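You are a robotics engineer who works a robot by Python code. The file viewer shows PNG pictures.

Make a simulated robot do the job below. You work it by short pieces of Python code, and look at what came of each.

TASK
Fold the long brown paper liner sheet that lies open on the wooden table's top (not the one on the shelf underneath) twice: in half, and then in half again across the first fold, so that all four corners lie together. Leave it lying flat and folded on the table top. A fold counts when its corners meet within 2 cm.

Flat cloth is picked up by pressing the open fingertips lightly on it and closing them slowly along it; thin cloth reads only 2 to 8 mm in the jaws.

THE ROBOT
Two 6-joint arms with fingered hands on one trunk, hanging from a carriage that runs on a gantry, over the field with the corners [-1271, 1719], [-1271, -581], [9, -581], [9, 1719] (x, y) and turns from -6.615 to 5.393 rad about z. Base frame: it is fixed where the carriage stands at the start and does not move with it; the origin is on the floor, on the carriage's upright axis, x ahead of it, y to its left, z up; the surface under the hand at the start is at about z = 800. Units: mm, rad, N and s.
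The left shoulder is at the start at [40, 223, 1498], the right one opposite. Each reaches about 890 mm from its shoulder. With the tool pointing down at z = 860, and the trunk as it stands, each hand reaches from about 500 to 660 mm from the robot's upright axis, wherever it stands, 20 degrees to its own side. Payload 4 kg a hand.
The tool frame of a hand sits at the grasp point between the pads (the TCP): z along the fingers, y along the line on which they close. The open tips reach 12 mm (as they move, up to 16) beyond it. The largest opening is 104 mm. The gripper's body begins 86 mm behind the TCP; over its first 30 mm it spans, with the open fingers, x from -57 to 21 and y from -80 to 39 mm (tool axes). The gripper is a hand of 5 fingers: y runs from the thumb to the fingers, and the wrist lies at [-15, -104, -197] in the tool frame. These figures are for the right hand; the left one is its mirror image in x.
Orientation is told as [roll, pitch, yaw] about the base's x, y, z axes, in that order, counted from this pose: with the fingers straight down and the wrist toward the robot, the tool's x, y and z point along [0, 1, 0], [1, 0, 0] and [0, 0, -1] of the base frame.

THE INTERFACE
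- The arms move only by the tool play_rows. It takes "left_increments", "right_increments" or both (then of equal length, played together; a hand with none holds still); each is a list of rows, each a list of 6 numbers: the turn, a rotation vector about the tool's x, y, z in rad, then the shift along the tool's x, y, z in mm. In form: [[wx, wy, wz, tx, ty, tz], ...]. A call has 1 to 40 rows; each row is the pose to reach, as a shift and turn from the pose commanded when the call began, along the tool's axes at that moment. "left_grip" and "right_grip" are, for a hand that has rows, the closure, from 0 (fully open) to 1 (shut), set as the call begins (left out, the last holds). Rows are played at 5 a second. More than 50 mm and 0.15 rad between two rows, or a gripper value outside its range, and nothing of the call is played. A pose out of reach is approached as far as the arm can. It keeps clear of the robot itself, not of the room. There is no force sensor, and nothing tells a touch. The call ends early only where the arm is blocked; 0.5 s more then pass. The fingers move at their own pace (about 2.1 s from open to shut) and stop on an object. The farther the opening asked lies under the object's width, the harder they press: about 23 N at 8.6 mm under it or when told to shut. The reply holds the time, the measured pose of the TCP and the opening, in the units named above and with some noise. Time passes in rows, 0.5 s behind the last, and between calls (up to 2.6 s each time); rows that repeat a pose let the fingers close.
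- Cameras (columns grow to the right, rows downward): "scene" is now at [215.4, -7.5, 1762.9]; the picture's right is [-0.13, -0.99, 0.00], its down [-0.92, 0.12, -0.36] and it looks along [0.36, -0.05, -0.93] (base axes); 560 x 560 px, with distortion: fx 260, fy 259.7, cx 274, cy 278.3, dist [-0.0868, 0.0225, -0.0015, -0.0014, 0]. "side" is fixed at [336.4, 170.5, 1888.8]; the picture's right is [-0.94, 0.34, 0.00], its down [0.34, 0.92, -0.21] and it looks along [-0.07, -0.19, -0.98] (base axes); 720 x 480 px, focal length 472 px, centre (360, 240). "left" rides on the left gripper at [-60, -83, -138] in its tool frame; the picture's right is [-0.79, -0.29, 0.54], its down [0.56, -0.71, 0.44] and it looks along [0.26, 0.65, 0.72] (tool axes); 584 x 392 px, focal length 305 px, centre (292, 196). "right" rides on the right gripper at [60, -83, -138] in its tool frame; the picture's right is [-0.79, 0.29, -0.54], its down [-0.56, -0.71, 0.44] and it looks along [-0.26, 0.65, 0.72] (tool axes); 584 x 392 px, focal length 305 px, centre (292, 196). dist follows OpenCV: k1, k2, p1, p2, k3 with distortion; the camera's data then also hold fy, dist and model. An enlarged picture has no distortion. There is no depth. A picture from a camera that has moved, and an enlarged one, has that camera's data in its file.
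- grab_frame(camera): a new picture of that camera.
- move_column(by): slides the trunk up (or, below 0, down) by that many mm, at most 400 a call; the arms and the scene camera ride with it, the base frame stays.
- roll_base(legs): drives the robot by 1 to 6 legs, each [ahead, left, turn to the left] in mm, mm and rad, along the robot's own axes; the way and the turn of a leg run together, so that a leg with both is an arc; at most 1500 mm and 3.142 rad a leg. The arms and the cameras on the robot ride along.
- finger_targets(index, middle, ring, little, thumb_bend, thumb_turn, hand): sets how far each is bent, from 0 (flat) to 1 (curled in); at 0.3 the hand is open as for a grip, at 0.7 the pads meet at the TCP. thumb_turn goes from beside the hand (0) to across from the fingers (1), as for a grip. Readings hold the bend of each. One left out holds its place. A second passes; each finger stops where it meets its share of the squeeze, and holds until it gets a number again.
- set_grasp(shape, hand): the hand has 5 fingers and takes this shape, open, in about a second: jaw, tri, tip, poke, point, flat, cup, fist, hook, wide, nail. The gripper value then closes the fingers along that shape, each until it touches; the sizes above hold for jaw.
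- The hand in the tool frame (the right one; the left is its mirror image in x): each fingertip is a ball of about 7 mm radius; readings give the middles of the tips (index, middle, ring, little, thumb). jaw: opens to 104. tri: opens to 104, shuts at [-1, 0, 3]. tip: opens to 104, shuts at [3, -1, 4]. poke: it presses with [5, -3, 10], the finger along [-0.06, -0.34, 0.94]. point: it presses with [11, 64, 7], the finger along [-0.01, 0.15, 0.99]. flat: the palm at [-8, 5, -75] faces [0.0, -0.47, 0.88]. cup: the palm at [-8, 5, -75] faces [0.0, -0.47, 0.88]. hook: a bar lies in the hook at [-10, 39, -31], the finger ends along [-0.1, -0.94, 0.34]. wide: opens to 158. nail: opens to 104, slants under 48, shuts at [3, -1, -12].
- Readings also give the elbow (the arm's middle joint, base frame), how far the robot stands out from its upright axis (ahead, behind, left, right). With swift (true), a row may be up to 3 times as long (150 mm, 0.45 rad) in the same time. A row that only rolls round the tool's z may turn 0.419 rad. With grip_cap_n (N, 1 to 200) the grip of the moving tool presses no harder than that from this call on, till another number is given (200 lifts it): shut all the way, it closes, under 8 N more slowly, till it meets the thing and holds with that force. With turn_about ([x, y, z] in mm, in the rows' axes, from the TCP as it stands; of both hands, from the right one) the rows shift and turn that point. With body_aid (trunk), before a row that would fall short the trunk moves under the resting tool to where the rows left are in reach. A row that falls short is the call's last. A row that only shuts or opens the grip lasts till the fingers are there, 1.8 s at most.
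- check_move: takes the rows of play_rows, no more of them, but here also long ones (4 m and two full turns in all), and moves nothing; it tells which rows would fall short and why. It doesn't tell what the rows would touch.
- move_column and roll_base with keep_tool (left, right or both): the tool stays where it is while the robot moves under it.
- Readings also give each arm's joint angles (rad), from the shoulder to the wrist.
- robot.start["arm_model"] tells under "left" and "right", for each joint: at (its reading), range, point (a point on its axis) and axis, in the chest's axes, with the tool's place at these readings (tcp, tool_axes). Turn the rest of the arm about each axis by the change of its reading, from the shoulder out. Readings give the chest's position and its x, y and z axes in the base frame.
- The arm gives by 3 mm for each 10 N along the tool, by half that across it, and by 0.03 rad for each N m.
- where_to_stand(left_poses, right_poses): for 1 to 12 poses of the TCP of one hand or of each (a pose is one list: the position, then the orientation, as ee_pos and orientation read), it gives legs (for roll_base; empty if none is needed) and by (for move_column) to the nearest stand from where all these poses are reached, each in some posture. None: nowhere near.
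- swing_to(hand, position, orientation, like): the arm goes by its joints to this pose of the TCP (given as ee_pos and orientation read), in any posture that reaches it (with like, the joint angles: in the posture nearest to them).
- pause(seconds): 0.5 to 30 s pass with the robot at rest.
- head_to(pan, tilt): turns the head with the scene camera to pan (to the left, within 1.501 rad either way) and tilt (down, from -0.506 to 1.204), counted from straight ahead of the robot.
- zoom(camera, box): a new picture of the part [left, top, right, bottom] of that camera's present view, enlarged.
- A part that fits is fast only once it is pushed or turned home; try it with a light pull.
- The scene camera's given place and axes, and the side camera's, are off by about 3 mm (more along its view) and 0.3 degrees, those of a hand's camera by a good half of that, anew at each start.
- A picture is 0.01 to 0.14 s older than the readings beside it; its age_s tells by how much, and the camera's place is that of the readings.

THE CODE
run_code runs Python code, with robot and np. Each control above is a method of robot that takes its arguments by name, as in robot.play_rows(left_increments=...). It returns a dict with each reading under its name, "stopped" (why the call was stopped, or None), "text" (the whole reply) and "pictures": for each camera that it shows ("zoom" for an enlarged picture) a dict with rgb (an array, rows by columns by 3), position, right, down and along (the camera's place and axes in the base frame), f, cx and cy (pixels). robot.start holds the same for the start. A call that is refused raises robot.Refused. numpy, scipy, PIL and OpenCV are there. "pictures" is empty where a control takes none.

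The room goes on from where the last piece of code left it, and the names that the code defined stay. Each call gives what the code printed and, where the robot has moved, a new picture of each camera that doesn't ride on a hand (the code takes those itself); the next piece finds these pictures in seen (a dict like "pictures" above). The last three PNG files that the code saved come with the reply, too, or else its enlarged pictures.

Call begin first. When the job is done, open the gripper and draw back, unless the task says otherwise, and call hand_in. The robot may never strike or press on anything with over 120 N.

Request:
begin()

```text
The code runs in /workdir/runs/start0.
clock: 0.0
left_ee_pos: [624.3, 93.3, 892.4]
left_orientation: [0.0, 0.0, 0.0]
left_gripper_width: 103.6
left_shape: jaw
left_bend: [0.3, 0.3, 0.3, 0.3, 0.3, 0.98]
left_fingertips: [[-10.7, 58.8, 2.5], [10.1, 58.7, 3.8], [30.3, 59.8, -0.1], [55.1, 54.6, -17.9], [-0.4, -59.1, 1.8]]
left_joint angles: [0.56, -0.276, 0.0, 0.527, -0.585, -0.511, 0.497]
left_elbow: [241.4, 126.8, 1232.7]
right_ee_pos: [536.7, -319.3, 1003.5]
right_orientation: [0.0, 0.001, 0.0]
right_gripper_width: 103.7
right_shape: jaw
right_bend: [0.3, 0.3, 0.3, 0.3, 0.3, 0.98]
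right_fingertips: [[11.1, 57.6, 2.3], [-10.3, 58.8, 3.5], [-31.0, 59.4, 0.0], [-55.8, 55.3, -17.8], [-0.2, -58.8, 1.8]]
right_joint angles: [0.159, 0.134, 0.0, 1.62, 0.131, -1.133, 0.007]
right_elbow: [125.0, -268.6, 1167.8]
trunk travel left (down, up): [-671.0, 129.0]
robot x, y, heading: [-1.0, 1.1, 0.002]
stands out: [700.0, 94.0, 291.0, 381.0]
chest position: [0.4, -0.4, 1497.9]
chest axes: [[1.0, 0.0, 0.0], [0.0, 1.0, 0.0], [0.0, 0.0, 1.0]]
head pan, tilt: [-0.134, 1.201]
at 0 s; pictures: scene, side
```

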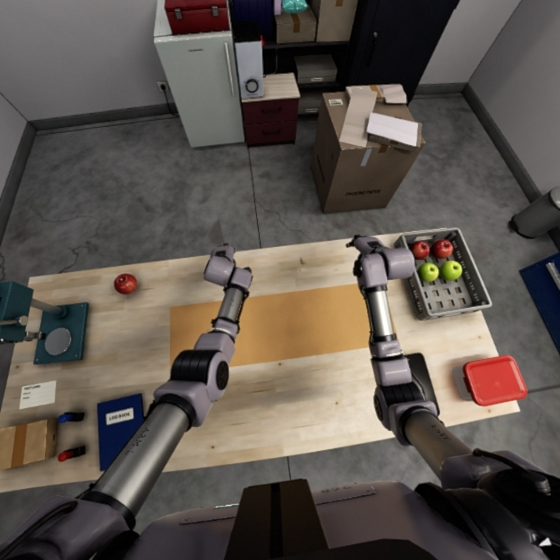

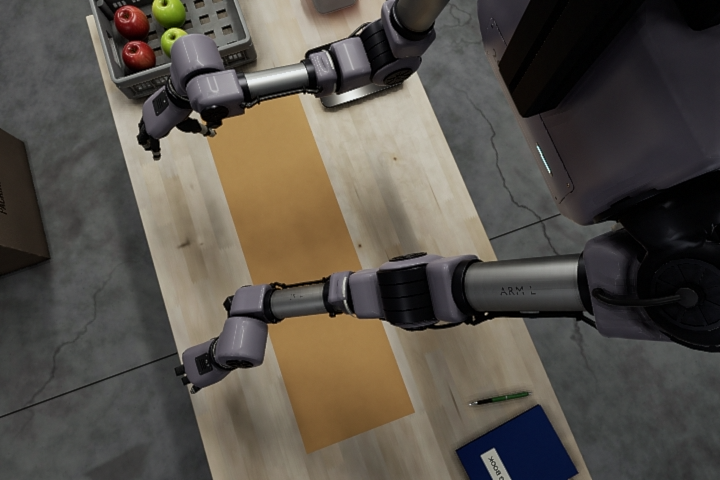

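```python
s=robot.start
for k,v in s.items():
    if k=='pictures':
        for c,p in v.items():
            print(c,{kk:(vv if kk!='rgb' else vv.shape) for kk,vv in p.items()})
    elif k!='text': print(k,v)
print([m for m in dir(robot) if not m.startswith('_')])
```

```text
stopped None
clock 0.0
left_ee_pos [624.3, 93.3, 892.4]
left_orientation [0.0, 0.0, 0.0]
left_gripper_width 103.6
left_shape jaw
left_bend [0.3, 0.3, 0.3, 0.3, 0.3, 0.98]
left_fingertips [[-10.7, 58.8, 2.5], [10.1, 58.7, 3.8], [30.3, 59.8, -0.1], [55.1, 54.6, -17.9], [-0.4, -59.1, 1.8]]
left_joint angles [0.56, -0.276, 0.0, 0.527, -0.585, -0.511, 0.497]
left_elbow [241.4, 126.8, 1232.7]
right_ee_pos [536.7, -319.3, 1003.5]
right_orientation [0.0, 0.001, 0.0]
right_gripper_width 103.7
right_shape jaw
right_bend [0.3, 0.3, 0.3, 0.3, 0.3, 0.98]
right_fingertips [[11.1, 57.6, 2.3], [-10.3, 58.8, 3.5], [-31.0, 59.4, 0.0], [-55.8, 55.3, -17.8], [-0.2, -58.8, 1.8]]
right_joint angles [0.159, 0.134, 0.0, 1.62, 0.131, -1.133, 0.007]
right_elbow [125.0, -268.6, 1167.8]
trunk travel left (down, up) [-671.0, 129.0]
robot x, y, heading [-1.0, 1.1, 0.002]
stands out [700.0, 94.0, 291.0, 381.0]
chest position [0.4, -0.4, 1497.9]
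chest axes [[1.0, 0.0, 0.0], [0.0, 1.0, 0.0], [0.0, 0.0, 1.0]]
head pan, tilt [-0.134, 1.201]
scene {'position': array([ 215.4,   -7.5, 1762.9]), 'right': array([-0.1335, -0.9911,  0.    ]), 'down': array([-0.9237,  0.1244, -0.3624]), 'along': array([ 0.3591, -0.0484, -0.932 ]), 'f': 260.0, 'cx': 274.0, 'cy': 278.3, 'fy': 259.7, 'dist': array([-0.0868,  0.0225, -0.0015, -0.0014,  0.    ]), 'model': 'radial', 'age_s': 0.045, 'rgb': (560, 560, 3)}
right {'position': array([ 454.1, -258.8, 1141.5]), 'right': array([ 0.2889, -0.7879,  0.5439]), 'down': array([-0.7054, -0.5593, -0.4354]), 'along': array([ 0.6473, -0.2579, -0.7173]), 'f': 304.6, 'cx': 292.0, 'cy': 196.0, 'age_s': 0.028, 'rgb': (392, 584, 3)}
left {'position': array([ 539.2,   32.9, 1031.6]), 'right': array([-0.2888, -0.7889, -0.5424]), 'down': array([-0.706 ,  0.5582, -0.4358]), 'along': array([ 0.6467,  0.2571, -0.7181]), 'f': 304.6, 'cx': 292.0, 'cy': 196.0, 'age_s': 0.046, 'rgb': (392, 584, 3)}
side {'position': array([ 336.4,  170.5, 1888.8]), 'right': array([-0.9394,  0.3427,  0.    ]), 'down': array([ 0.3354,  0.9192, -0.2065]), 'along': array([-0.0708, -0.194 , -0.9784]), 'f': 472.2, 'cx': 360.0, 'cy': 240.0, 'age_s': 0.105, 'rgb': (480, 720, 3)}
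arm_model {'left': {'at': [0.56008, -0.27559, 0.0, 0.52744, -0.58399, -0.51173, 0.49812], 'range': [[-1.15192, 2.96706], [-0.40143, 2.56563], [0.0, 0.0], [0.03491, 2.51327], [-2.86234, 2.86234], [-2.00713, 2.00713], [-3.00197, 3.00197]], 'point': [[40.0, 152.4, 0.0], [40.0, 223.0, 0.0], [92.8, 194.9, -84.1], [241.6, 129.3, -264.4], [313.0, 101.9, -334.0], [519.3, 107.5, -407.8], [552.4, 107.4, -451.7]], 'axis': [[0.0, -1.0, 0.0], [0.8472, 0.0, 0.5313], [0.0, 0.0, 0.0], [-0.1446, -0.9622, 0.2306], [-0.8682, 0.2352, 0.437], [-0.3824, -0.8783, -0.287], [-0.602, 0.0012, 0.7985]], 'slides': [False, False, False, False, False, False, False], 'tcp': [623.8, 92.2, -605.0], 'tool_axes': [[0.001, 1.0, -0.0008], [1.0, -0.001, 0.0003], [0.0003, -0.0008, -1.0]]}, 'right': {'at': [0.15952, 0.13491, 0.0, 1.61897, 0.1316, -1.1322, 0.00716], 'range': [[-1.15192, 2.96706], [-0.40143, 2.56563], [0.0, 0.0], [0.03491, 2.51327], [-2.86234, 2.86234], [-2.00713, 2.00713], [-3.00197, 3.00197]], 'point': [[40.0, -152.3, 0.0], [40.0, -223.0, 0.0], [56.3, -236.9, -101.0], [124.1, -269.3, -331.8], [227.0, -272.7, -340.9], [432.9, -333.9, -297.4], [466.0, -333.9, -341.3]], 'axis': [[0.0, -1.0, 0.0], [-0.9873, 0.0, -0.1589], [0.0, 0.0, 0.0], [-0.0214, -0.9909, 0.1327], [0.9786, 0.0065, 0.2057], [0.0057, -1.0, 0.0044], [0.6018, -0.0001, -0.7986]], 'slides': [False, False, False, False, False, False, False], 'tcp': [537.3, -318.9, -494.6], 'tool_axes': [[0.0, 1.0, -0.0001], [1.0, 0.0, 0.0], [0.0, -0.0001, -1.0]]}}
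['Refused', 'start']
at 0 s; pictures: none, as the robot has not moved
```

```python
import cv2
from PIL import Image
from scipy.spatial.transform import Rotation as Rot
np.set_printoptions(precision=3,suppress=True,linewidth=160)
def ray(p,u,v):
    fx=p['f']; fy=p.get('fy',fx)
    if 'dist' in p and p['dist'] is not None and np.any(p['dist']):
        K=np.array([[fx,0,p['cx']],[0,fy,p['cy']],[0,0,1]])
        x,y=cv2.undistortPoints(np.array([[[u,v]]],float),K,np.array(p['dist'],float))[0,0]
    else:
        x,y=(u-p['cx'])/fx,(v-p['cy'])/fy
    d=np.array(p['along'])+x*np.array(p['right'])+y*np.array(p['down'])
    return np.array(p['position'],float),d/np.linalg.norm(d)
def px2w(p,u,v,z=800):
    o,d=ray(p,u,v); return o+d*(z-o[2])/d[2]
def w2px(p,P):
    P=np.array(P,float)-p['position']
    c=np.array([P@p['right'],P@p['down'],P@p['along']])
    fx=p['f']; fy=p.get('fy',fx)
    K=np.array([[fx,0,p['cx']],[0,fy,p['cy']],[0,0,1]])
    D=np.array(p['dist'],float) if 'dist' in p else np.zeros(5)
    return cv2.projectPoints(c[None],np.zeros(3),np.zeros(3),K,D)[0][0,0]
def tri(obs):
    A=np.zeros((3,3));b=np.zeros(3)
    for p,u,v in obs:
        o,d=ray(p,u,v);M=np.eye(3)-np.outer(d,d);A+=M;b+=M@o
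    X=np.linalg.solve(A,b)
    return X,[np.linalg.norm(np.cross(X-ray(p,u,v)[0],ray(p,u,v)[1])) for p,u,v in obs]
def save(p,name,scale=1):
    im=Image.fromarray(p['rgb'] if isinstance(p,dict) else p)
    if scale!=1: im=im.resize((int(im.width*scale),int(im.height*scale)),Image.LANCZOS)
    im.save(name)
P0=s['pictures']
for nm,uv in dict(a=(307,453),b=(414,411)).items(): print(nm,px2w(P0['side'],*uv))
for uv in [(170,306),(357,283),(370,347),(170,372)]: print(uv,px2w(P0['scene'],*uv))
print(tri([(P0['side'],307,453),(P0['scene'],170,306)]))
for uv in [(30,277),(400,233),(519,411),(0,492)]: print('table',uv,px2w(P0['scene'],*uv))
save(P0['left'],'l.png');save(P0['right'],'r.png')
z=robot.zoom(camera='scene',box=[130,210,430,430]); save(z['pictures']['zoom'],'z.png'); print(z['pictures']['zoom']['rgb'].shape)
```

```text
a [525.325 355.601 800.   ]
b [277.712 354.587 800.   ]
(170, 306) [525.761 356.148 800.   ]
(357, 283) [ 522.129 -382.702  800.   ]
(370, 347) [ 270.819 -370.559  800.   ]
(170, 372) [280.206 356.961 800.   ]
(array([524.865, 355.126, 802.733]), [np.float64(0.018216425422336292), np.float64(0.018216425422395058)])
table (30, 277) [728.415 965.665 800.   ]
table (400, 233) [ 723.112 -632.132  800.   ]
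table (519, 411) [ -34.032 -854.189  800.   ]
table (0, 492) [-29.133 909.763 800.   ]
(560, 560, 3)
at 0 s; pictures: l.png, r.png, z.png
```

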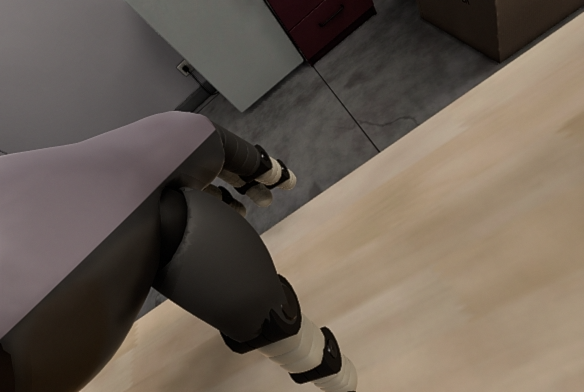

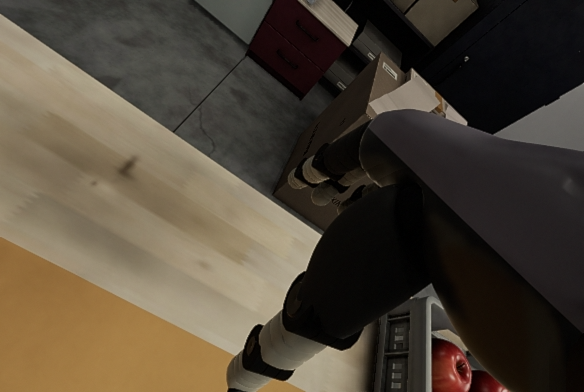

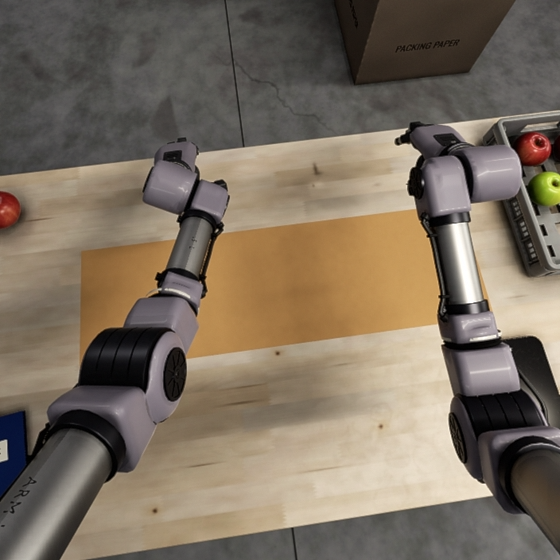

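```python
R0=np.array([[0,1,0],[1,0,0],[0,0,-1]],float).T
def Rof(o): return Rot.from_euler('xyz',o).as_matrix()@R0
def oof(R): return Rot.from_matrix(R@R0.T).as_euler('xyz')
AM=s['arm_model']
def fk(h,q,full=False):
    m=AM[h]; R=np.eye(3); t=np.zeros(3); pts=[]
    for i in range(7):
        p=np.array(m['point'][i]); pts.append(R@p+t)
        if i==2: continue
        a=np.array(m['axis'][i]); a=a/np.linalg.norm(a)
        Ri=Rot.from_rotvec(a*(q[i]-m['at'][i])).as_matrix()
        t=R@(p-Ri@p)+t; R=R@Ri
    P=R@np.array(m['tcp'])+t; RR=R@np.array(m['tool_axes']).T
    return (P,RR,pts) if full else (P,RR)
from scipy.optimize import least_squares
IDX=[0,1,3,4,5,6]
def ik(h,P,R,q0,chest=(0,0,1498),head=0):
    Rc=Rot.from_euler('z',head).as_matrix()
    Pl=Rc.T@(np.array(P,float)-chest); Rl=Rc.T@R
    rg=np.array(AM[h]['range'])[IDX]
    def f(x):
        q=np.zeros(7);q[IDX]=x;p,r=fk(h,q)
        return np.r_[p-Pl,200*Rot.from_matrix(r@Rl.T).as_rotvec()]
    x0=np.clip(np.array(q0)[IDX],rg[:,0]+1e-3,rg[:,1]-1e-3)
    r=least_squares(f,x0,bounds=(rg[:,0],rg[:,1]),max_nfev=60)
    q=np.zeros(7);q[IDX]=r.x
    return q,np.linalg.norm(r.fun),min(np.min(r.x-rg[:,0]),np.min(rg[:,1]-r.x))
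last=dict(s)
def upd(r):
    last.update({k:v for k,v in r.items() if k not in('pictures',)}); 
    if r.get('stopped'): print('STOPPED',r['stopped'])
    return r
def st():
    for h in('left','right'):
        print(h,last[h+'_ee_pos'],last[h+'_orientation'],'w',last[h+'_gripper_width'],'q',last[h+'_joint angles'])
    print('base',last['robot x, y, heading'],'chest',last['chest position'],'t',last['clock'])
print(fk('left',s['left_joint angles']))
r=upd(robot.move_column(by=100)); print(r['text'])
r=upd(robot.roll_base(legs=[[-450,0,0]])); st()
```

```text
(array([ 623.745,   91.908, -605.039]), array([[ 0.003,  1.   ,  0.001],
       [ 1.   , -0.003,  0.   ],
       [ 0.   ,  0.001, -1.   ]]))
clock: 1.8
left_ee_pos: [623.3, 92.7, 993.0]
left_orientation: [0.0, 0.0, 0.0]
left_gripper_width: 103.6
left_shape: jaw
left_bend: [0.3, 0.3, 0.3, 0.3, 0.3, 0.98]
left_fingertips: [[-10.7, 58.8, 2.5], [10.1, 58.7, 3.8], [30.3, 59.8, -0.1], [55.1, 54.6, -17.9], [-0.4, -59.1, 1.8]]
left_joint angles: [0.56, -0.276, 0.0, 0.525, -0.586, -0.51, 0.501]
left_elbow: [244.4, 131.2, 1335.1]
right_ee_pos: [537.3, -318.6, 1102.1]
right_orientation: [0.0, 0.001, 0.0]
right_gripper_width: 103.7
right_shape: jaw
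right_bend: [0.3, 0.3, 0.3, 0.3, 0.3, 0.98]
right_fingertips: [[11.1, 57.6, 2.3], [-10.3, 58.8, 3.5], [-31.0, 59.4, 0.0], [-55.8, 55.3, -17.8], [-0.2, -58.8, 1.8]]
right_joint angles: [0.161, 0.134, 0.0, 1.614, 0.131, -1.129, 0.007]
right_elbow: [125.2, -268.2, 1266.8]
trunk travel left (down, up): [-771.0, 29.0]
robot x, y, heading: [-1.0, 1.1, 0.002]
stands out: [699.0, 94.0, 291.0, 381.0]
chest position: [-0.3, 0.2, 1598.3]
chest axes: [[1.0, 0.0, -0.0001], [0.0, 1.0, 0.0], [0.0001, 0.0, 1.0]]
head pan, tilt: [-0.134, 1.201]
left [167.6, 94.9, 992.8] [0.0, 0.0, 0.003] w 103.8 q [0.56, -0.276, 0.0, 0.525, -0.586, -0.51, 0.501]
right [83.5, -318.1, 1102.5] [0.001, -0.001, 0.005] w 103.7 q [0.161, 0.134, 0.0, 1.616, 0.131, -1.129, 0.007]
base [-454.4, 1.8, 0.008] chest [-454.1, -1.1, 1599.2] t 4.7
at 5 s; pictures: scene, side
```

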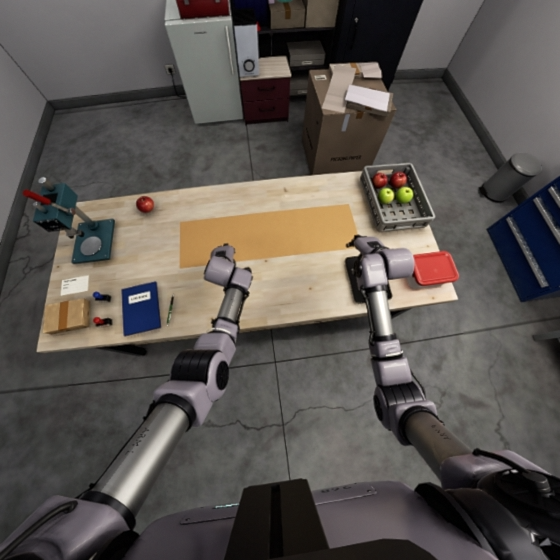

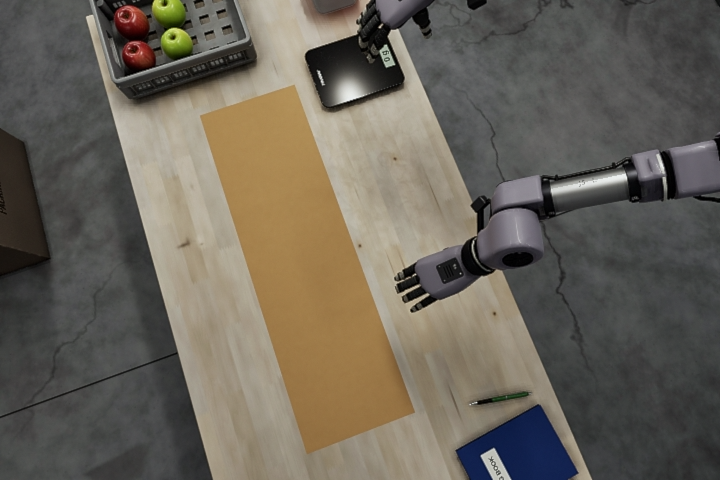

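```python
def rect(p,x0=150,x1=700,y0=-550,y1=500,z=801,res=1.0):
    # top-down map: rows = x descending, cols = y descending
    xs=np.arange(x1,x0,-res); ys=np.arange(y1,y0,-res)
    X,Y=np.meshgrid(xs,ys,indexing='ij')
    Pw=np.stack([X,Y,np.full_like(X,z)],-1).reshape(-1,3)-p['position']
    c=np.stack([Pw@p['right'],Pw@p['down'],Pw@p['along']],-1)
    x=c[:,0]/c[:,2];y=c[:,1]/c[:,2]
    if 'dist' in p and p['dist'] is not None:
        k1,k2,p1,p2,k3=p['dist'];r2=x*x+y*y;g=1+k1*r2+k2*r2**2+k3*r2**3
        x,y=x*g+2*p1*x*y+p2*(r2+2*x*x),y*g+p1*(r2+2*y*y)+2*p2*x*y
    u=(x*p['f']+p['cx']).reshape(X.shape).astype(np.float32);v=(y*p.get('fy',p['f'])+p['cy']).reshape(X.shape).astype(np.float32)
    u[(c[:,2]<=0).reshape(X.shape)]=-10
    im=cv2.remap(p['rgb'],u,v,cv2.INTER_CUBIC)
    im=np.ascontiguousarray(im)
    for xx in range(int(np.ceil(x0/50))*50,int(x1),50):
        rr=int((x1-xx)/res); cv2.line(im,(0,rr),(8,rr),(255,0,0),1); cv2.putText(im,str(xx),(10,rr+4),0,0.35,(255,0,0),1)
    for yy in range(int(np.ceil(y0/50))*50,int(y1),50):
        cc=int((y1-yy)/res); cv2.line(im,(cc,0),(cc,8),(255,0,0),1); cv2.putText(im,str(yy),(cc-12,20),0,0.35,(255,0,0),1)
    return im
def zoomw(cam,Pw,half):
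    p=robot.grab_frame(camera=cam)['pictures'][cam]
    u,v=w2px(p,Pw); H,W=p['rgb'].shape[:2]; hw=half*W/H
    l=float(np.clip(u-hw,0,W-2*hw)); t=float(np.clip(v-half,0,H-2*half))
    return robot.zoom(camera=cam,box=[l,t,l+2*hw,t+2*half])['pictures']['zoom']
for nm,uv in dict(farL=(307,453),nearL=(414,411),farR=(200.5,115.5),nearR=(295,85)).items(): print(nm,px2w(seen['side'],*uv))
for nm,uv in dict(farL=(180,222),nearL=(179.5,267),farR=(350,204),nearR=(357,244)).items(): print(nm,px2w(seen['scene'],*uv))
save(rect(seen['side'],x0=-50,x1=750,y0=-750,y1=500),'a.png')
z=robot.zoom(camera='scene',box=[160,130,380,350])['pictures']['zoom']; save(rect(z),'b.png')
z=zoomw('side',[277,355,800],40); save(z,'c.png')
```

```text
farL [525.325 355.601 800.   ]
nearL [277.712 354.587 800.   ]
farR [ 522.683 -480.117  800.   ]
nearR [ 274.723 -478.634  800.   ]
farL [520.772 354.092 800.   ]
nearL [279.624 354.489 800.   ]
farR [ 518.005 -490.909  800.   ]
nearR [ 291.12  -468.337  800.   ]
at 5 s; pictures: a.png, b.png, c.png
```

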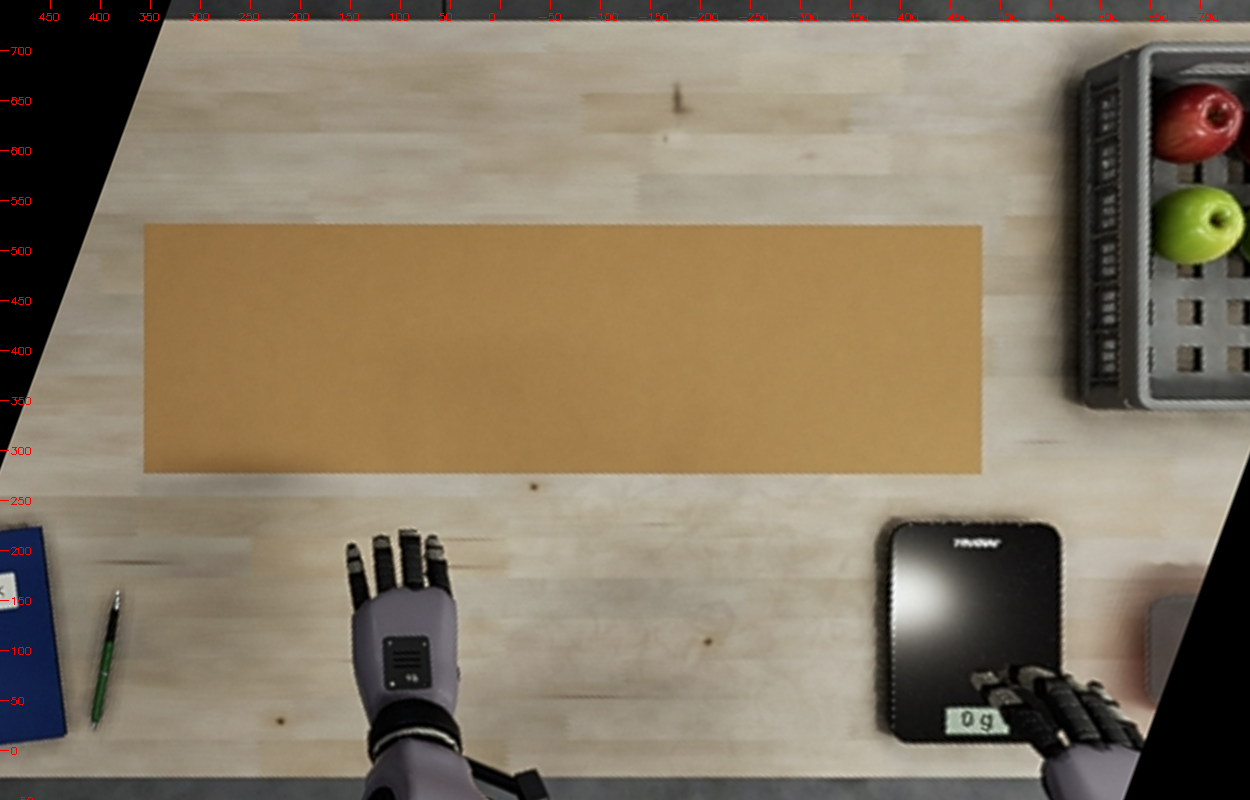

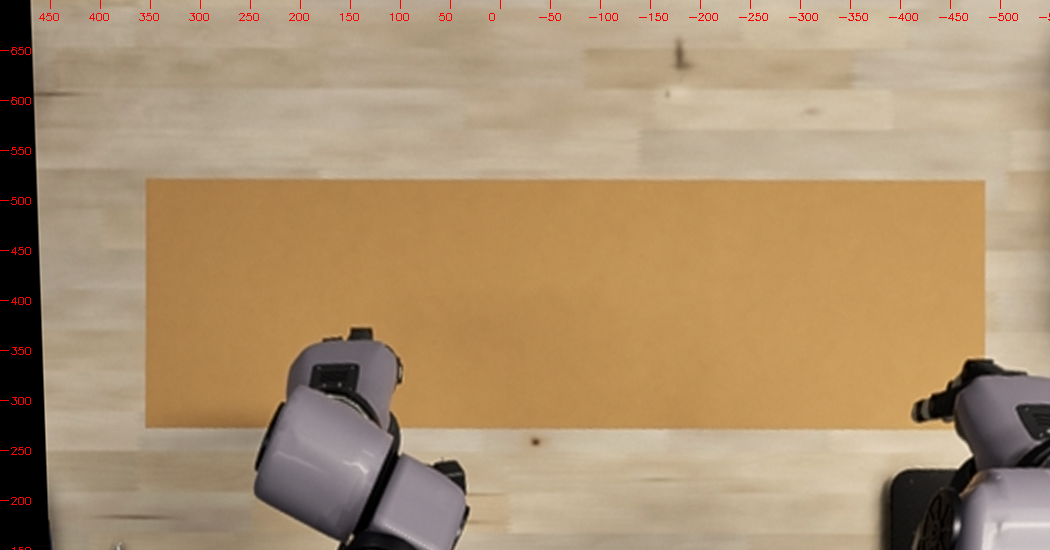

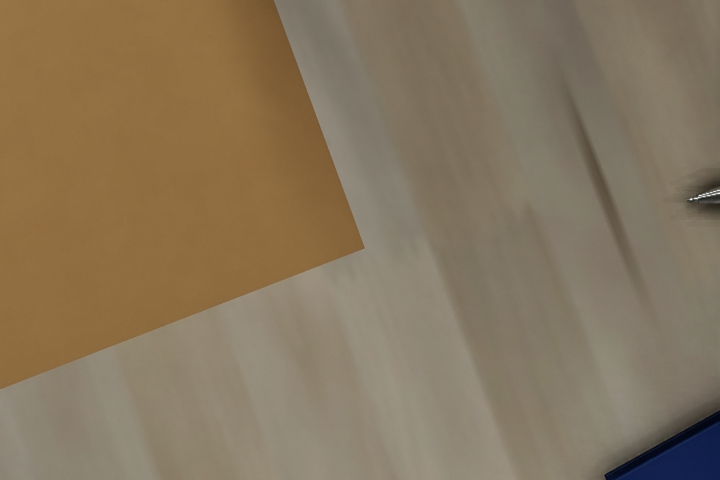

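```python
Z6=[0,0,0,0,0,0]
for shape in ['jaw','tri','tip']:
    upd(robot.set_grasp(shape=shape,hand='left'))
    print(shape)
    for g in [0,0.2,0.4,0.5,0.6,0.7,0.8,0.9,1.0]:
        r=upd(robot.play_rows(left_increments=[Z6]*2,left_grip=g))
        print(g,r['left_gripper_width'],r['left_fingertips'],r['left_bend'])
    z=zoomw('scene',r['left_ee_pos'],35)
    p=robot.grab_frame(camera='left')['pictures']['left']; save(p,shape+'.png')
upd(robot.set_grasp(shape='jaw',hand='left'))
```

```text
jaw
0 103.8 [[-10.7, 58.8, 2.5], [10.1, 58.7, 3.8], [30.3, 59.8, -0.1], [55.1, 54.6, -17.9], [-0.4, -59.1, 1.8]] [0.3, 0.3, 0.3, 0.3, 0.3, 0.98]
0.2 84.3 [[-10.5, 47.9, 3.5], [9.9, 49.4, 3.5], [29.7, 49.1, 0.2], [53.0, 46.9, -14.4], [-0.1, -47.9, 3.1]] [0.38, 0.38, 0.38, 0.39, 0.38, 0.99]
0.4 62.4 [[-8.9, 38.4, 3.6], [9.4, 38.7, 4.2], [29.5, 37.8, 0.2], [51.2, 38.9, -12.4], [0.2, -39.2, 3.0]] [0.46, 0.46, 0.46, 0.46, 0.46, 0.99]
0.5 52.0 [[-8.2, 33.2, 3.5], [9.6, 33.5, 3.7], [29.0, 33.6, -0.8], [50.2, 33.2, -11.9], [-0.4, -33.7, 3.2]] [0.5, 0.5, 0.5, 0.5, 0.51, 1.0]
0.6 40.7 [[-8.5, 27.7, 3.6], [9.1, 28.0, 3.8], [27.1, 27.7, 0.6], [48.6, 28.9, -12.3], [-0.3, -27.9, 3.0]] [0.54, 0.54, 0.54, 0.54, 0.55, 1.0]
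0.7 29.6 [[-7.2, 21.4, 3.7], [10.3, 21.8, 3.7], [27.9, 23.3, 0.2], [47.8, 24.0, -12.5], [-0.9, -22.3, 2.5]] [0.58, 0.58, 0.58, 0.58, 0.58, 1.0]
0.8 20.6 [[-8.0, 15.5, 3.4], [9.9, 16.6, 3.8], [26.7, 18.0, -0.5], [47.0, 18.1, -12.7], [0.4, -15.2, 1.3]] [0.64, 0.62, 0.62, 0.62, 0.63, 1.0]
0.9 11.2 [[-5.9, 9.1, 3.1], [9.8, 9.9, 2.4], [27.2, 13.3, 0.4], [45.7, 13.4, -11.9], [-1.0, -5.0, 0.6]] [0.7, 0.69, 0.66, 0.66, 0.65, 1.0]
1.0 0.1 [[-6.4, 5.1, 4.3], [10.6, 3.4, 3.2], [26.5, 4.2, 0.7], [43.5, 4.7, -12.0], [0.8, 0.5, 1.2]] [0.7, 0.71, 0.71, 0.71, 0.7, 1.0]
tri
0 97.3 [[-10.3, 54.4, 4.5], [9.2, 58.9, 4.2], [25.8, -7.2, -54.6], [42.5, -9.8, -61.3], [-0.8, -60.8, 1.6]] [0.32, 0.3, 0.95, 0.96, 0.34, 0.98]
0.2 82.0 [[-10.6, 49.1, 3.7], [10.1, 47.9, 3.8], [25.8, -7.2, -54.6], [41.9, -9.6, -62.1], [-0.2, -49.2, 3.0]] [0.38, 0.39, 0.95, 0.96, 0.38, 0.98]
0.4 62.2 [[-8.1, 38.9, 3.6], [9.3, 37.9, 4.1], [25.8, -7.2, -54.6], [41.9, -9.8, -61.1], [0.9, -39.0, 3.2]] [0.46, 0.46, 0.95, 0.96, 0.46, 0.99]
0.5 51.4 [[-7.4, 32.7, 4.2], [10.6, 32.7, 4.0], [25.8, -7.2, -54.6], [41.8, -10.4, -62.1], [0.6, -34.3, 2.1]] [0.5, 0.5, 0.95, 0.96, 0.5, 1.0]
0.6 42.4 [[-7.6, 28.1, 3.8], [10.2, 28.2, 4.0], [25.8, -7.2, -54.6], [41.8, -10.4, -62.1], [-0.1, -29.3, 2.8]] [0.54, 0.54, 0.95, 0.96, 0.53, 1.0]
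0.7 32.2 [[-6.8, 21.9, 3.8], [10.4, 22.3, 4.1], [25.8, -7.2, -54.6], [41.8, -10.4, -62.1], [0.1, -22.7, 2.7]] [0.58, 0.58, 0.95, 0.96, 0.57, 1.0]
0.8 19.3 [[-7.2, 17.0, 4.6], [10.6, 16.2, 4.0], [25.8, -7.2, -54.6], [41.8, -10.4, -62.1], [-0.1, -17.5, 3.4]] [0.62, 0.62, 0.95, 0.96, 0.62, 1.0]
0.9 11.3 [[-6.8, 12.8, 4.6], [9.4, 12.7, 4.2], [25.8, -7.2, -54.6], [41.8, -10.4, -62.1], [-0.6, -13.3, 3.0]] [0.67, 0.66, 0.95, 0.96, 0.66, 1.0]
1.0 0.0 [[-6.1, 5.7, 4.0], [9.8, -0.4, 1.7], [25.7, -7.3, -58.9], [41.7, -9.9, -65.6], [-0.3, -0.6, 1.3]] [0.7, 0.72, 0.97, 0.99, 0.71, 1.0]
tip
0 96.7 [[-11.1, 57.7, 3.2], [10.1, -4.9, -47.0], [26.2, -6.7, -55.1], [42.5, -9.5, -61.9], [-0.1, -59.6, 1.2]] [0.31, 0.93, 0.95, 0.96, 0.35, 0.98]
0.2 84.5 [[-10.1, 47.9, 4.8], [10.1, -4.9, -47.0], [26.2, -6.7, -55.1], [42.5, -9.5, -61.9], [-0.6, -49.6, 2.9]] [0.38, 0.93, 0.95, 0.96, 0.38, 0.99]
0.4 64.9 [[-9.0, 36.8, 5.6], [10.1, -4.9, -47.0], [26.2, -6.7, -55.1], [42.5, -9.5, -61.9], [-0.9, -38.3, 3.0]] [0.46, 0.93, 0.95, 0.96, 0.45, 1.0]
0.5 52.6 [[-8.1, 32.5, 3.9], [10.1, -4.9, -47.0], [26.1, -7.3, -55.9], [42.5, -9.5, -61.9], [0.1, -34.0, 2.2]] [0.5, 0.93, 0.95, 0.96, 0.5, 1.0]
0.6 40.8 [[-7.2, 25.9, 4.1], [10.1, -4.9, -47.0], [26.1, -7.0, -55.2], [42.5, -9.5, -61.9], [0.4, -27.9, 3.2]] [0.55, 0.93, 0.95, 0.96, 0.55, 1.0]
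0.7 33.5 [[-7.5, 22.3, 4.4], [9.4, -3.0, -48.4], [26.1, -7.0, -55.2], [42.5, -9.5, -61.9], [0.9, -23.9, 2.8]] [0.59, 0.93, 0.95, 0.96, 0.57, 1.0]
0.8 21.2 [[-6.5, 16.0, 3.7], [9.9, -3.5, -46.7], [26.1, -7.0, -55.2], [42.5, -9.5, -61.9], [0.3, -17.5, 2.7]] [0.63, 0.93, 0.95, 0.96, 0.62, 1.0]
0.9 10.2 [[-5.9, 7.4, 1.3], [10.3, -4.3, -49.1], [26.0, -6.8, -57.1], [42.2, -10.1, -62.9], [-0.8, -7.6, 1.4]] [0.71, 0.94, 0.96, 0.97, 0.67, 1.0]
1.0 0.2 [[-4.9, -8.2, -1.5], [9.4, -2.2, -50.1], [26.1, -6.9, -58.5], [42.6, -10.2, -63.9], [4.1, 6.3, -1.8]] [0.74, 0.95, 0.97, 0.98, 0.7, 1.0]
at 41 s; pictures: scene, side, jaw.png, tri.png, tip.png
```

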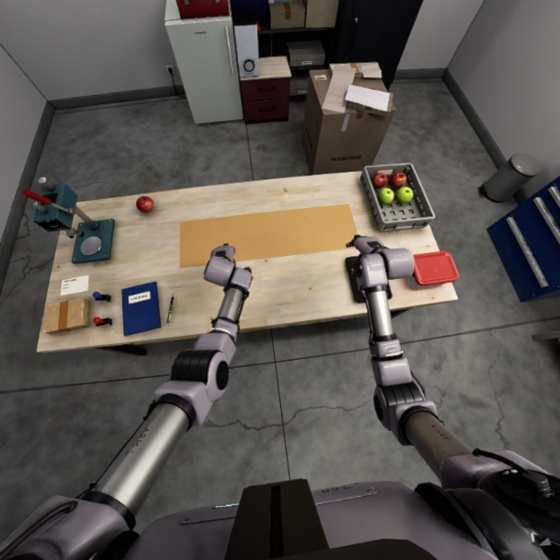

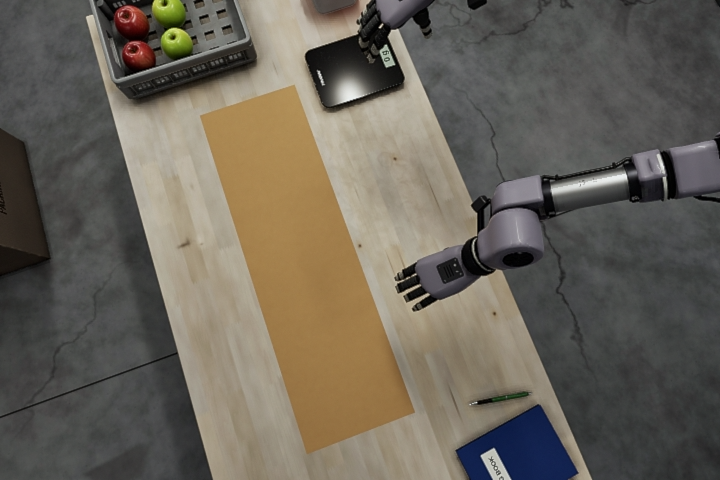

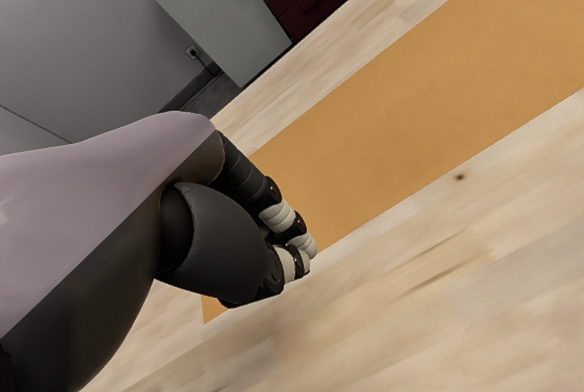

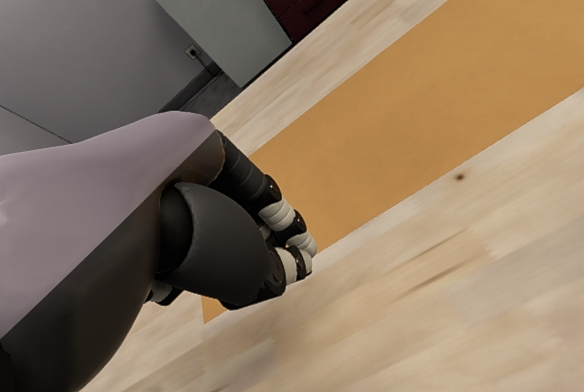

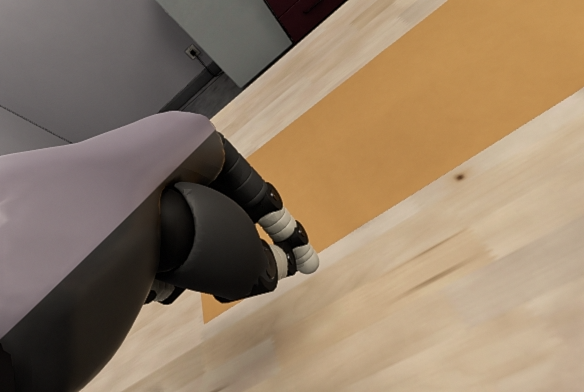

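```python
def ikbest(h,P,R,chest,head=0,seeds=None):
    best=None
    sg=1 if h=='left' else -1
    for q0 in (seeds or [last[h+'_joint angles'],[0.3,0.6,0,1.5,0,-1.0,0],[0.5,1.2,0,1.5,sg*1.0,-1.0,-sg*1.0]]):
        q,e,m=ik(h,P,R,q0,chest,head)
        if best is None or (e<1 and (best[1]>1 or m>best[2]+0.02)) or (best[1]>1 and e<best[1]): best=(q,e,m)
        if e<1 and m>0.15: break
    return best
import time
t0=time.time()
for cz in [1450,1330]:
  for yaw in [0,-0.8,-1.57]:
    print('chest',cz,'yaw',yaw,' cols y=',list(range(500,-301,-100)))
    for x in range(750,249,-100):
        row=''
        for y in range(500,-301,-100):
            q,e,m=ik('left',[x,y,815],Rof([0,0,yaw]),[0.3,0.5,0,1.3,0,-1.0,0],(0,0,cz))
            row+=(' %4.2f'%m if e<1 else '   . ')
        print(x,row)
print(time.time()-t0)
```

```text
chest 1450 yaw 0  cols y= [500, 400, 300, 200, 100, 0, -100, -200, -300]
750    .    .    .    .    .    .    .    .    . 
650    .    .    .    .    .    .    .    .    . 
550  0.40 0.64 0.46 0.27 0.10   .    .    .    . 
450  0.89 0.70 0.47 0.24 0.03   .    .    .    . 
350  0.85 0.76 0.49 0.20   .    .    .    .    . 
250  0.54 0.52 0.50 0.17   .    .    .    .    . 
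chest 1450 yaw -0.8  cols y= [500, 400, 300, 200, 100, 0, -100, -200, -300]
750    .    .    .    .    .    .    .    .    . 
650    .    .    .    .    .    .    .    .    . 
550    .    .  0.60 0.42 0.24 0.07   .    .    . 
450  0.45 0.84 0.65 0.42 0.19   .    .    .    . 
350  1.02 0.95 0.71 0.43 0.14   .    .    .    . 
250  0.73 0.63 0.62 0.43 0.09   .    .    .    . 
chest 1450 yaw -1.57  cols y= [500, 400, 300, 200, 100, 0, -100, -200, -300]
750    .    .    .    .    .    .    .    .    . 
650    .    .    .    .    .    .    .    .    . 
550    .    .    .    .    .    .    .    .    . 
450    .    .  0.54 0.46 0.27 0.09   .    .    . 
350  0.46 0.53 0.52 0.48 0.23 0.00   .    .    . 
250  0.59 0.67 0.62 0.50 0.19   .    .    .    . 
chest 1330 yaw 0  cols y= [500, 400, 300, 200, 100, 0, -100, -200, -300]
750    .    .    .    .    .    .    .    .    . 
650    .  0.64 0.46 0.27 0.10   .    .    .    . 
550  0.91 0.72 0.48 0.22   .    .    .    .    . 
450  0.90 0.73 0.50 0.16   .    .    .    .    . 
350  0.58 0.51 0.42 0.08   .    .    .    .    . 
250    .  0.26 0.27 0.00   .    .    .    .    . 
chest 1330 yaw -0.8  cols y= [500, 400, 300, 200, 100, 0, -100, -200, -300]
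750    .    .    .    .    .    .    .    .    . 
650    .    .  0.59 0.41 0.24 0.08   .    .    . 
550  0.64 0.74 0.65 0.42 0.18   .    .    .    . 
450  0.83 0.83 0.73 0.42 0.10   .    .    .    . 
350  0.79 0.61 0.46 0.41   .    .    .    .    . 
250  0.16 0.22 0.28 0.21   .    .    .    .    . 
chest 1330 yaw -1.57  cols y= [500, 400, 300, 200, 100, 0, -100, -200, -300]
750    .    .    .    .    .    .    .    .    . 
650    .    .    .    .    .    .    .    .    . 
550    .    .  0.36 0.37 0.27 0.09   .    .    . 
450  0.28 0.30 0.28 0.24 0.22   .    .    .    . 
350  0.42 0.48 0.38 0.23 0.15   .    .    .    . 
250  0.69 0.60 0.40 0.31 0.06   .    .    .    . 
23.416083335876465
at 41 s; pictures: none, as the robot has not moved
```

```python
from scipy.spatial.transform import Slerp
cmd={}
def sync(n=3,hands=('left','right')):
    rs=[upd(robot.pause(seconds=0.5)) for _ in range(n)]
    for h in hands:
        P=np.mean([r[h+'_ee_pos'] for r in rs],0)
        R=Rot.from_matrix([Rof(r[h+'_orientation']) for r in rs]).mean().as_matrix()
        cmd[h]=(P,R)
def torow(h,P,R):
    P0_,R0_=cmd[h]
    return list(map(float,np.r_[Rot.from_matrix(R0_.T@R).as_rotvec(),R0_.T@(np.array(P,float)-P0_)]))
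def asR(o):
    o=np.array(o,float); return o if o.shape==(3,3) else Rof(o)
def play(paths,grips=None,**kw):
    # paths: {hand:[(P,R),...]} absolute poses, equal length
    n=len(next(iter(paths.values()))); r=None
    for i in range(0,n,40):
        a={}
        for h,pl in paths.items():
            a[h+'_increments']=[torow(h,P,R) for P,R in pl[i:i+40]]
            if grips and h in grips and i==0: a[h+'_grip']=float(grips[h])
        r=upd(robot.play_rows(**a,**kw))
        for h,pl in paths.items(): cmd[h]=(np.array(pl[i:i+40][-1][0],float),pl[i:i+40][-1][1])
        if r['stopped']:
            print(r['text'][:600]); sync(); raise RuntimeError('stopped')
    return r
def interp(A,B,n):
    sl=Slerp([0,1],Rot.from_matrix([A[1],B[1]]))
    return [(A[0]+(B[0]-A[0])*t,sl(t).as_matrix()) for t in np.arange(1,n+1)/n]
def go(left=None,right=None,step=25,astep=0.1,grips=None,hold=0,**kw):
    T={}
    for h,t in(('left',left),('right',right)):
        if t is None: continue
        T[h]=(np.array(t[0],float),cmd[h][1] if len(t)<2 or t[1] is None else asR(t[1]))
    n=1
    for h,t in T.items():
        n=max(n,int(np.ceil(np.linalg.norm(t[0]-cmd[h][0])/step)),int(np.ceil(Rot.from_matrix(cmd[h][1].T@t[1]).magnitude()/astep)))
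    return play({h:interp(cmd[h],t,n)+[t]*hold for h,t in T.items()},grips,**kw)
def grip(left=None,right=None,n=1,**kw):
    g={h:v for h,v in(('left',left),('right',right)) if v is not None}
    return play({h:[cmd[h]]*n for h in g},g,**kw)
def err():
    for h in cmd: print(h,'cmd',cmd[h][0],'d',np.array(last[h+'_ee_pos'])-cmd[h][0],'rot',Rot.from_matrix(Rof(last[h+'_orientation'])@cmd[h][1].T).as_rotvec(),'w',last[h+'_gripper_width'])
def tips(h):
    return np.array(last[h+'_ee_pos'])+np.array(last[h+'_fingertips'])@Rof(last[h+'_orientation']).T
def base_to(x,y,hd=0,**kw):
    bx,by,bh=last['robot x, y, heading']
    d=Rot.from_euler('z',-bh).apply([x-bx,y-by,0]); dh=hd-bh
    if abs(dh)<0.03: legs=[[float(d[0]),float(d[1]),float(dh)]]
    else: legs=[[float(d[0]),float(d[1]),0.],[0.,0.,float(dh)]]
    r=upd(robot.roll_base(legs=legs,**kw)); sync(); return r
sync()
go(left=([0,400,1110],[0,0,0]),right=([0,-400,1110],[0,0,0]))
upd(robot.move_column(by=-170))
upd(robot.head_to(pan=0,tilt=1.2))
base_to(-80,-63,0); st()
```

```text
left [538.8, 33.7, 825.7] [-0.001, 0.001, 0.0] w 102.3 q [0.517, -0.271, 0.0, 0.621, -0.529, -0.552, 0.426]
right [452.1, -391.2, 933.5] [-0.001, 0.0, 0.0] w 103.7 q [0.143, 0.15, 0.0, 1.634, 0.147, -1.131, 0.01]
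base [-77.5, -68.3, -0.001] chest [-81.0, -68.3, 1429.5] t 51.1
at 51 s; pictures: scene, side
```

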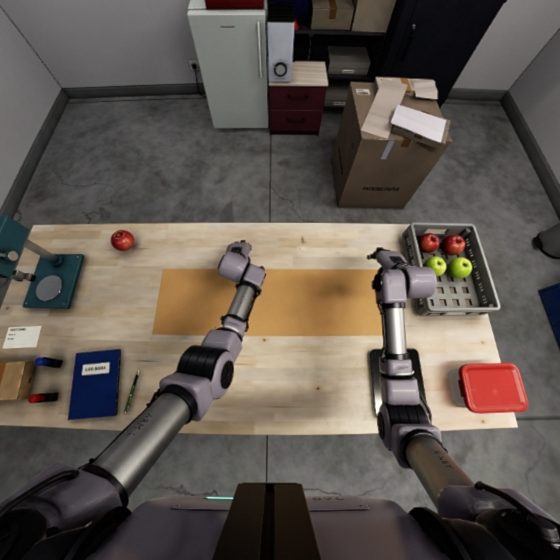

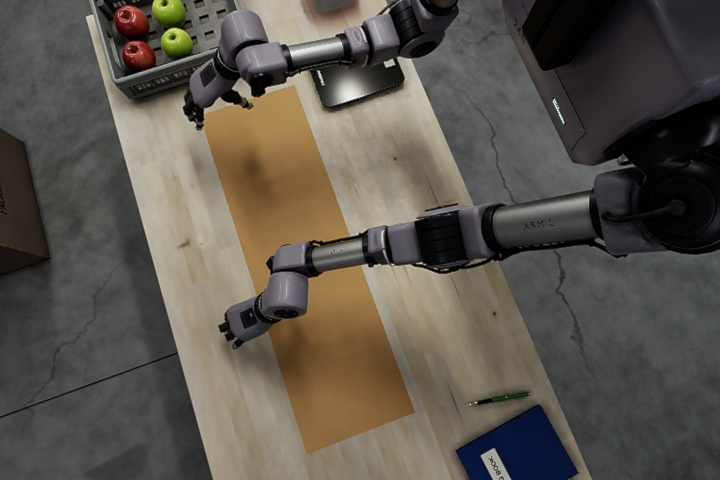

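```python
print(last.keys())
upd(robot.move_column(by=80)); sync()
pl=interp(cmd['left'],(np.array([370,335,1000.]),Rof([0,0,0])),14)
pr=interp(cmd['right'],(np.array([370,-460,1000.]),Rof([0,0,0])),14)
r=robot.check_move(left_increments=[torow('left',*p) for p in pl],right_increments=[torow('right',*p) for p in pr]); print(r['text']); print(r.keys())
st()
```

```text
dict_keys(['stopped', 'text', 'clock', 'left_ee_pos', 'left_orientation', 'left_gripper_width', 'left_shape', 'left_bend', 'left_fingertips', 'left_joint angles', 'left_elbow', 'right_ee_pos', 'right_orientation', 'right_gripper_width', 'right_shape', 'right_bend', 'right_fingertips', 'right_joint angles', 'right_elbow', 'trunk travel left (down, up)', 'robot x, y, heading', 'stands out', 'chest position', 'chest axes', 'head pan, tilt', 'pictures', 'arm_model', "left joints allow a turn about the tool's z of", 'left hand out of reach, approached as far as the arm can', "right joints allow a turn about the tool's z of"])
left hand would fall short: row 1, 2, 3, 4, 5, 6, 7, 8, 9, 10, 11, 12, 13, 14 (row 1: the arm would meet the robot's body; short by 23.0 mm and 0.0 rad; another posture of the arm reaches the last pose; with body_aid the robot looks for a place from which the rows are in reach)
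left fingertips at the last pose, as now bent (base frame): [[427.0, 323.0, 997.0], [428.0, 344.0, 996.0], [428.0, 365.0, 1000.0], [423.0, 389.0, 1018.0], [310.0, 334.0, 998.0]]
right fingertips at the last pose, as now bent (base frame): [[427.0, -449.0, 997.0], [428.0, -470.0, 996.0], [428.0, -491.0, 1000.0], [424.0, -515.0, 1018.0], [310.0, -460.0, 998.0]]
dict_keys(['stopped', 'text', 'left hand would fall short', 'left fingertips at the last pose, as now bent (base frame)', 'right fingertips at the last pose, as now bent (base frame)', 'pictures'])
left [538.3, 34.3, 905.4] [-0.001, 0.001, 0.0] w 102.3 q [0.511, -0.272, 0.0, 0.637, -0.522, -0.56, 0.415]
right [452.6, -391.4, 1013.6] [-0.001, 0.0, 0.0] w 103.7 q [0.143, 0.152, 0.0, 1.639, 0.147, -1.136, 0.012]
base [-77.5, -68.3, -0.001] chest [-80.6, -67.3, 1506.6] t 54.2
at 54 s; pictures: scene, side
```

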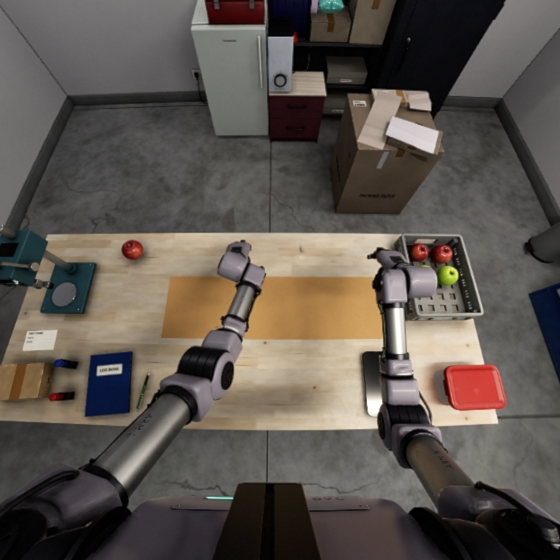

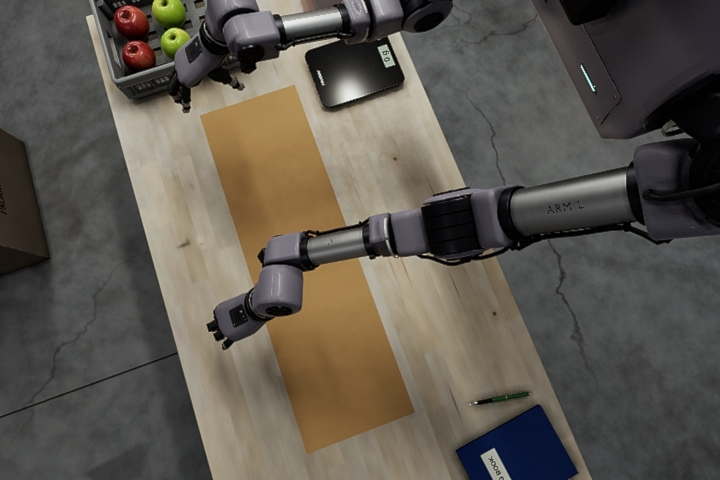

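```python
def chk(paths):
    r=robot.check_move(**{h+'_increments':[torow(h,*p) for p in pl] for h,pl in paths.items()})
    bad=[(k,v) for k,v in r.items() if 'short' in k]
    return bad
def play(paths,grips=None,check=True,**kw):
    n=len(next(iter(paths.values()))); r=None
    for i in range(0,n,40):
        seg={h:pl[i:i+40] for h,pl in paths.items()}
        if check:
            bad=chk(seg)
            if bad: raise RuntimeError('would fall short: %s'%bad)
        a={}
        for h,pl in seg.items():
            a[h+'_increments']=[torow(h,P,R) for P,R in pl]
            if grips and h in grips and i==0: a[h+'_grip']=float(grips[h])
        r=upd(robot.play_rows(**a,**kw))
        for h,pl in seg.items(): cmd[h]=(np.array(pl[-1][0],float),pl[-1][1])
        odd=[k for k in r if 'out of reach' in k or 'short' in k]
        big=[h for h in seg if np.linalg.norm(np.array(r[h+'_ee_pos'])-cmd[h][0])>12]
        if r['stopped'] or odd or big:
            print(r['text']); sync(); raise RuntimeError('stopped %s %s'%(odd,big))
    return r
def grip(left=None,right=None,n=1,**kw):
    g={h:v for h,v in(('left',left),('right',right)) if v is not None}
    return play({h:[cmd[h]]*n for h in g},g,check=False,**kw)
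P=cmd['left'][0]
go(left=(P+[0,120,10],[0,0,0]))
go(left=([400,335,960],[0,0,0]),right=([400,-460,1000],[0,0,0]))
err(); st()
```

```text
left cmd [400. 335. 960.] d [-0.9 -1.   2. ] rot [-0.003  0.001  0.   ] w 102.3
right cmd [ 400. -460. 1000.] d [1.4 0.6 0.6] rot [-0.001  0.     0.   ] w 103.7
left [399.1, 334.0, 962.0] [-0.003, 0.001, 0.0] w 102.3 q [-0.016, 0.367, 0.0, 1.592, 0.363, -0.929, 0.009]
right [401.4, -459.4, 1000.6] [-0.001, 0.0, 0.0] w 103.7 q [-0.026, 0.384, 0.0, 1.723, 0.346, -1.042, 0.066]
base [-77.5, -68.3, -0.001] chest [-80.6, -67.2, 1506.6] t 58.8
at 59 s; pictures: scene, side
```

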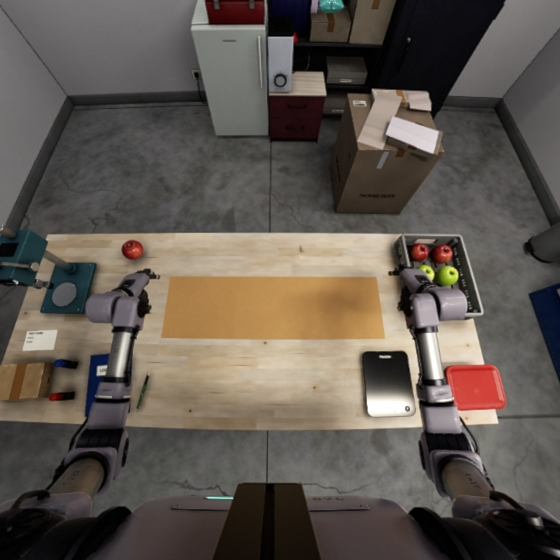

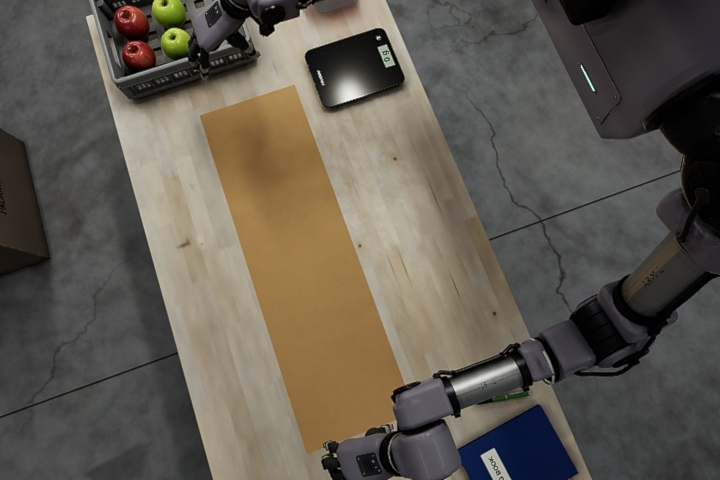

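```python
pa=dict(P0['side']); pa['position']=P0['side']['position']-np.array([0,0,1498])
pb=dict(seen['side']); pb['position']=seen['side']['position']-np.array([-80.6,-67.2,1506.6])
print('LED',tri([(pa,543,159),(pb,589,78)]))
print('corner',tri([(pa,574,222),(pb,601,138)]))
for cz in [1430,1400,1370]:
    print(cz,[ (x,z,np.round(ik('left',[x,335,z],Rof([0,pt,0]),last['left_joint angles'],(-80,-67,cz))[1:],2).tolist()) for x,z,pt in [(260,811,0),(330,930,0),(400,950,0),(540,815,0),(540,830,0.4)]])
z=robot.zoom(camera='side',box=[480,0,720,160])['pictures']['zoom']; save(z,'a.png')
save(robot.grab_frame(camera='left')['pictures']['left'],'l.png')
save(robot.grab_frame(camera='right')['pictures']['right'],'r.png')
```

```text
LED (array([ 87.806,  60.775, -84.309]), [np.float64(0.7360381044118653), np.float64(0.7360381044118429)])
corner (array([  79.85 ,  127.21 , -111.918]), [np.float64(8.347438067453318), np.float64(8.347438067453345)])
1430 [(260, 811, [0.0, 0.76]), (330, 930, [0.0, 0.59]), (400, 950, [0.0, 0.72]), (540, 815, [0.0, 0.3]), (540, 830, [32.74, 0.19])]
1400 [(260, 811, [0.0, 0.72]), (330, 930, [0.0, 0.5]), (400, 950, [0.0, 0.65]), (540, 815, [0.0, 0.63]), (540, 830, [20.46, 0.19])]
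1370 [(260, 811, [0.0, 0.63]), (330, 930, [0.0, 0.42]), (400, 950, [0.0, 0.57]), (540, 815, [0.0, 0.64]), (540, 830, [9.4, 0.19])]
at 59 s; pictures: a.png, l.png, r.png
```

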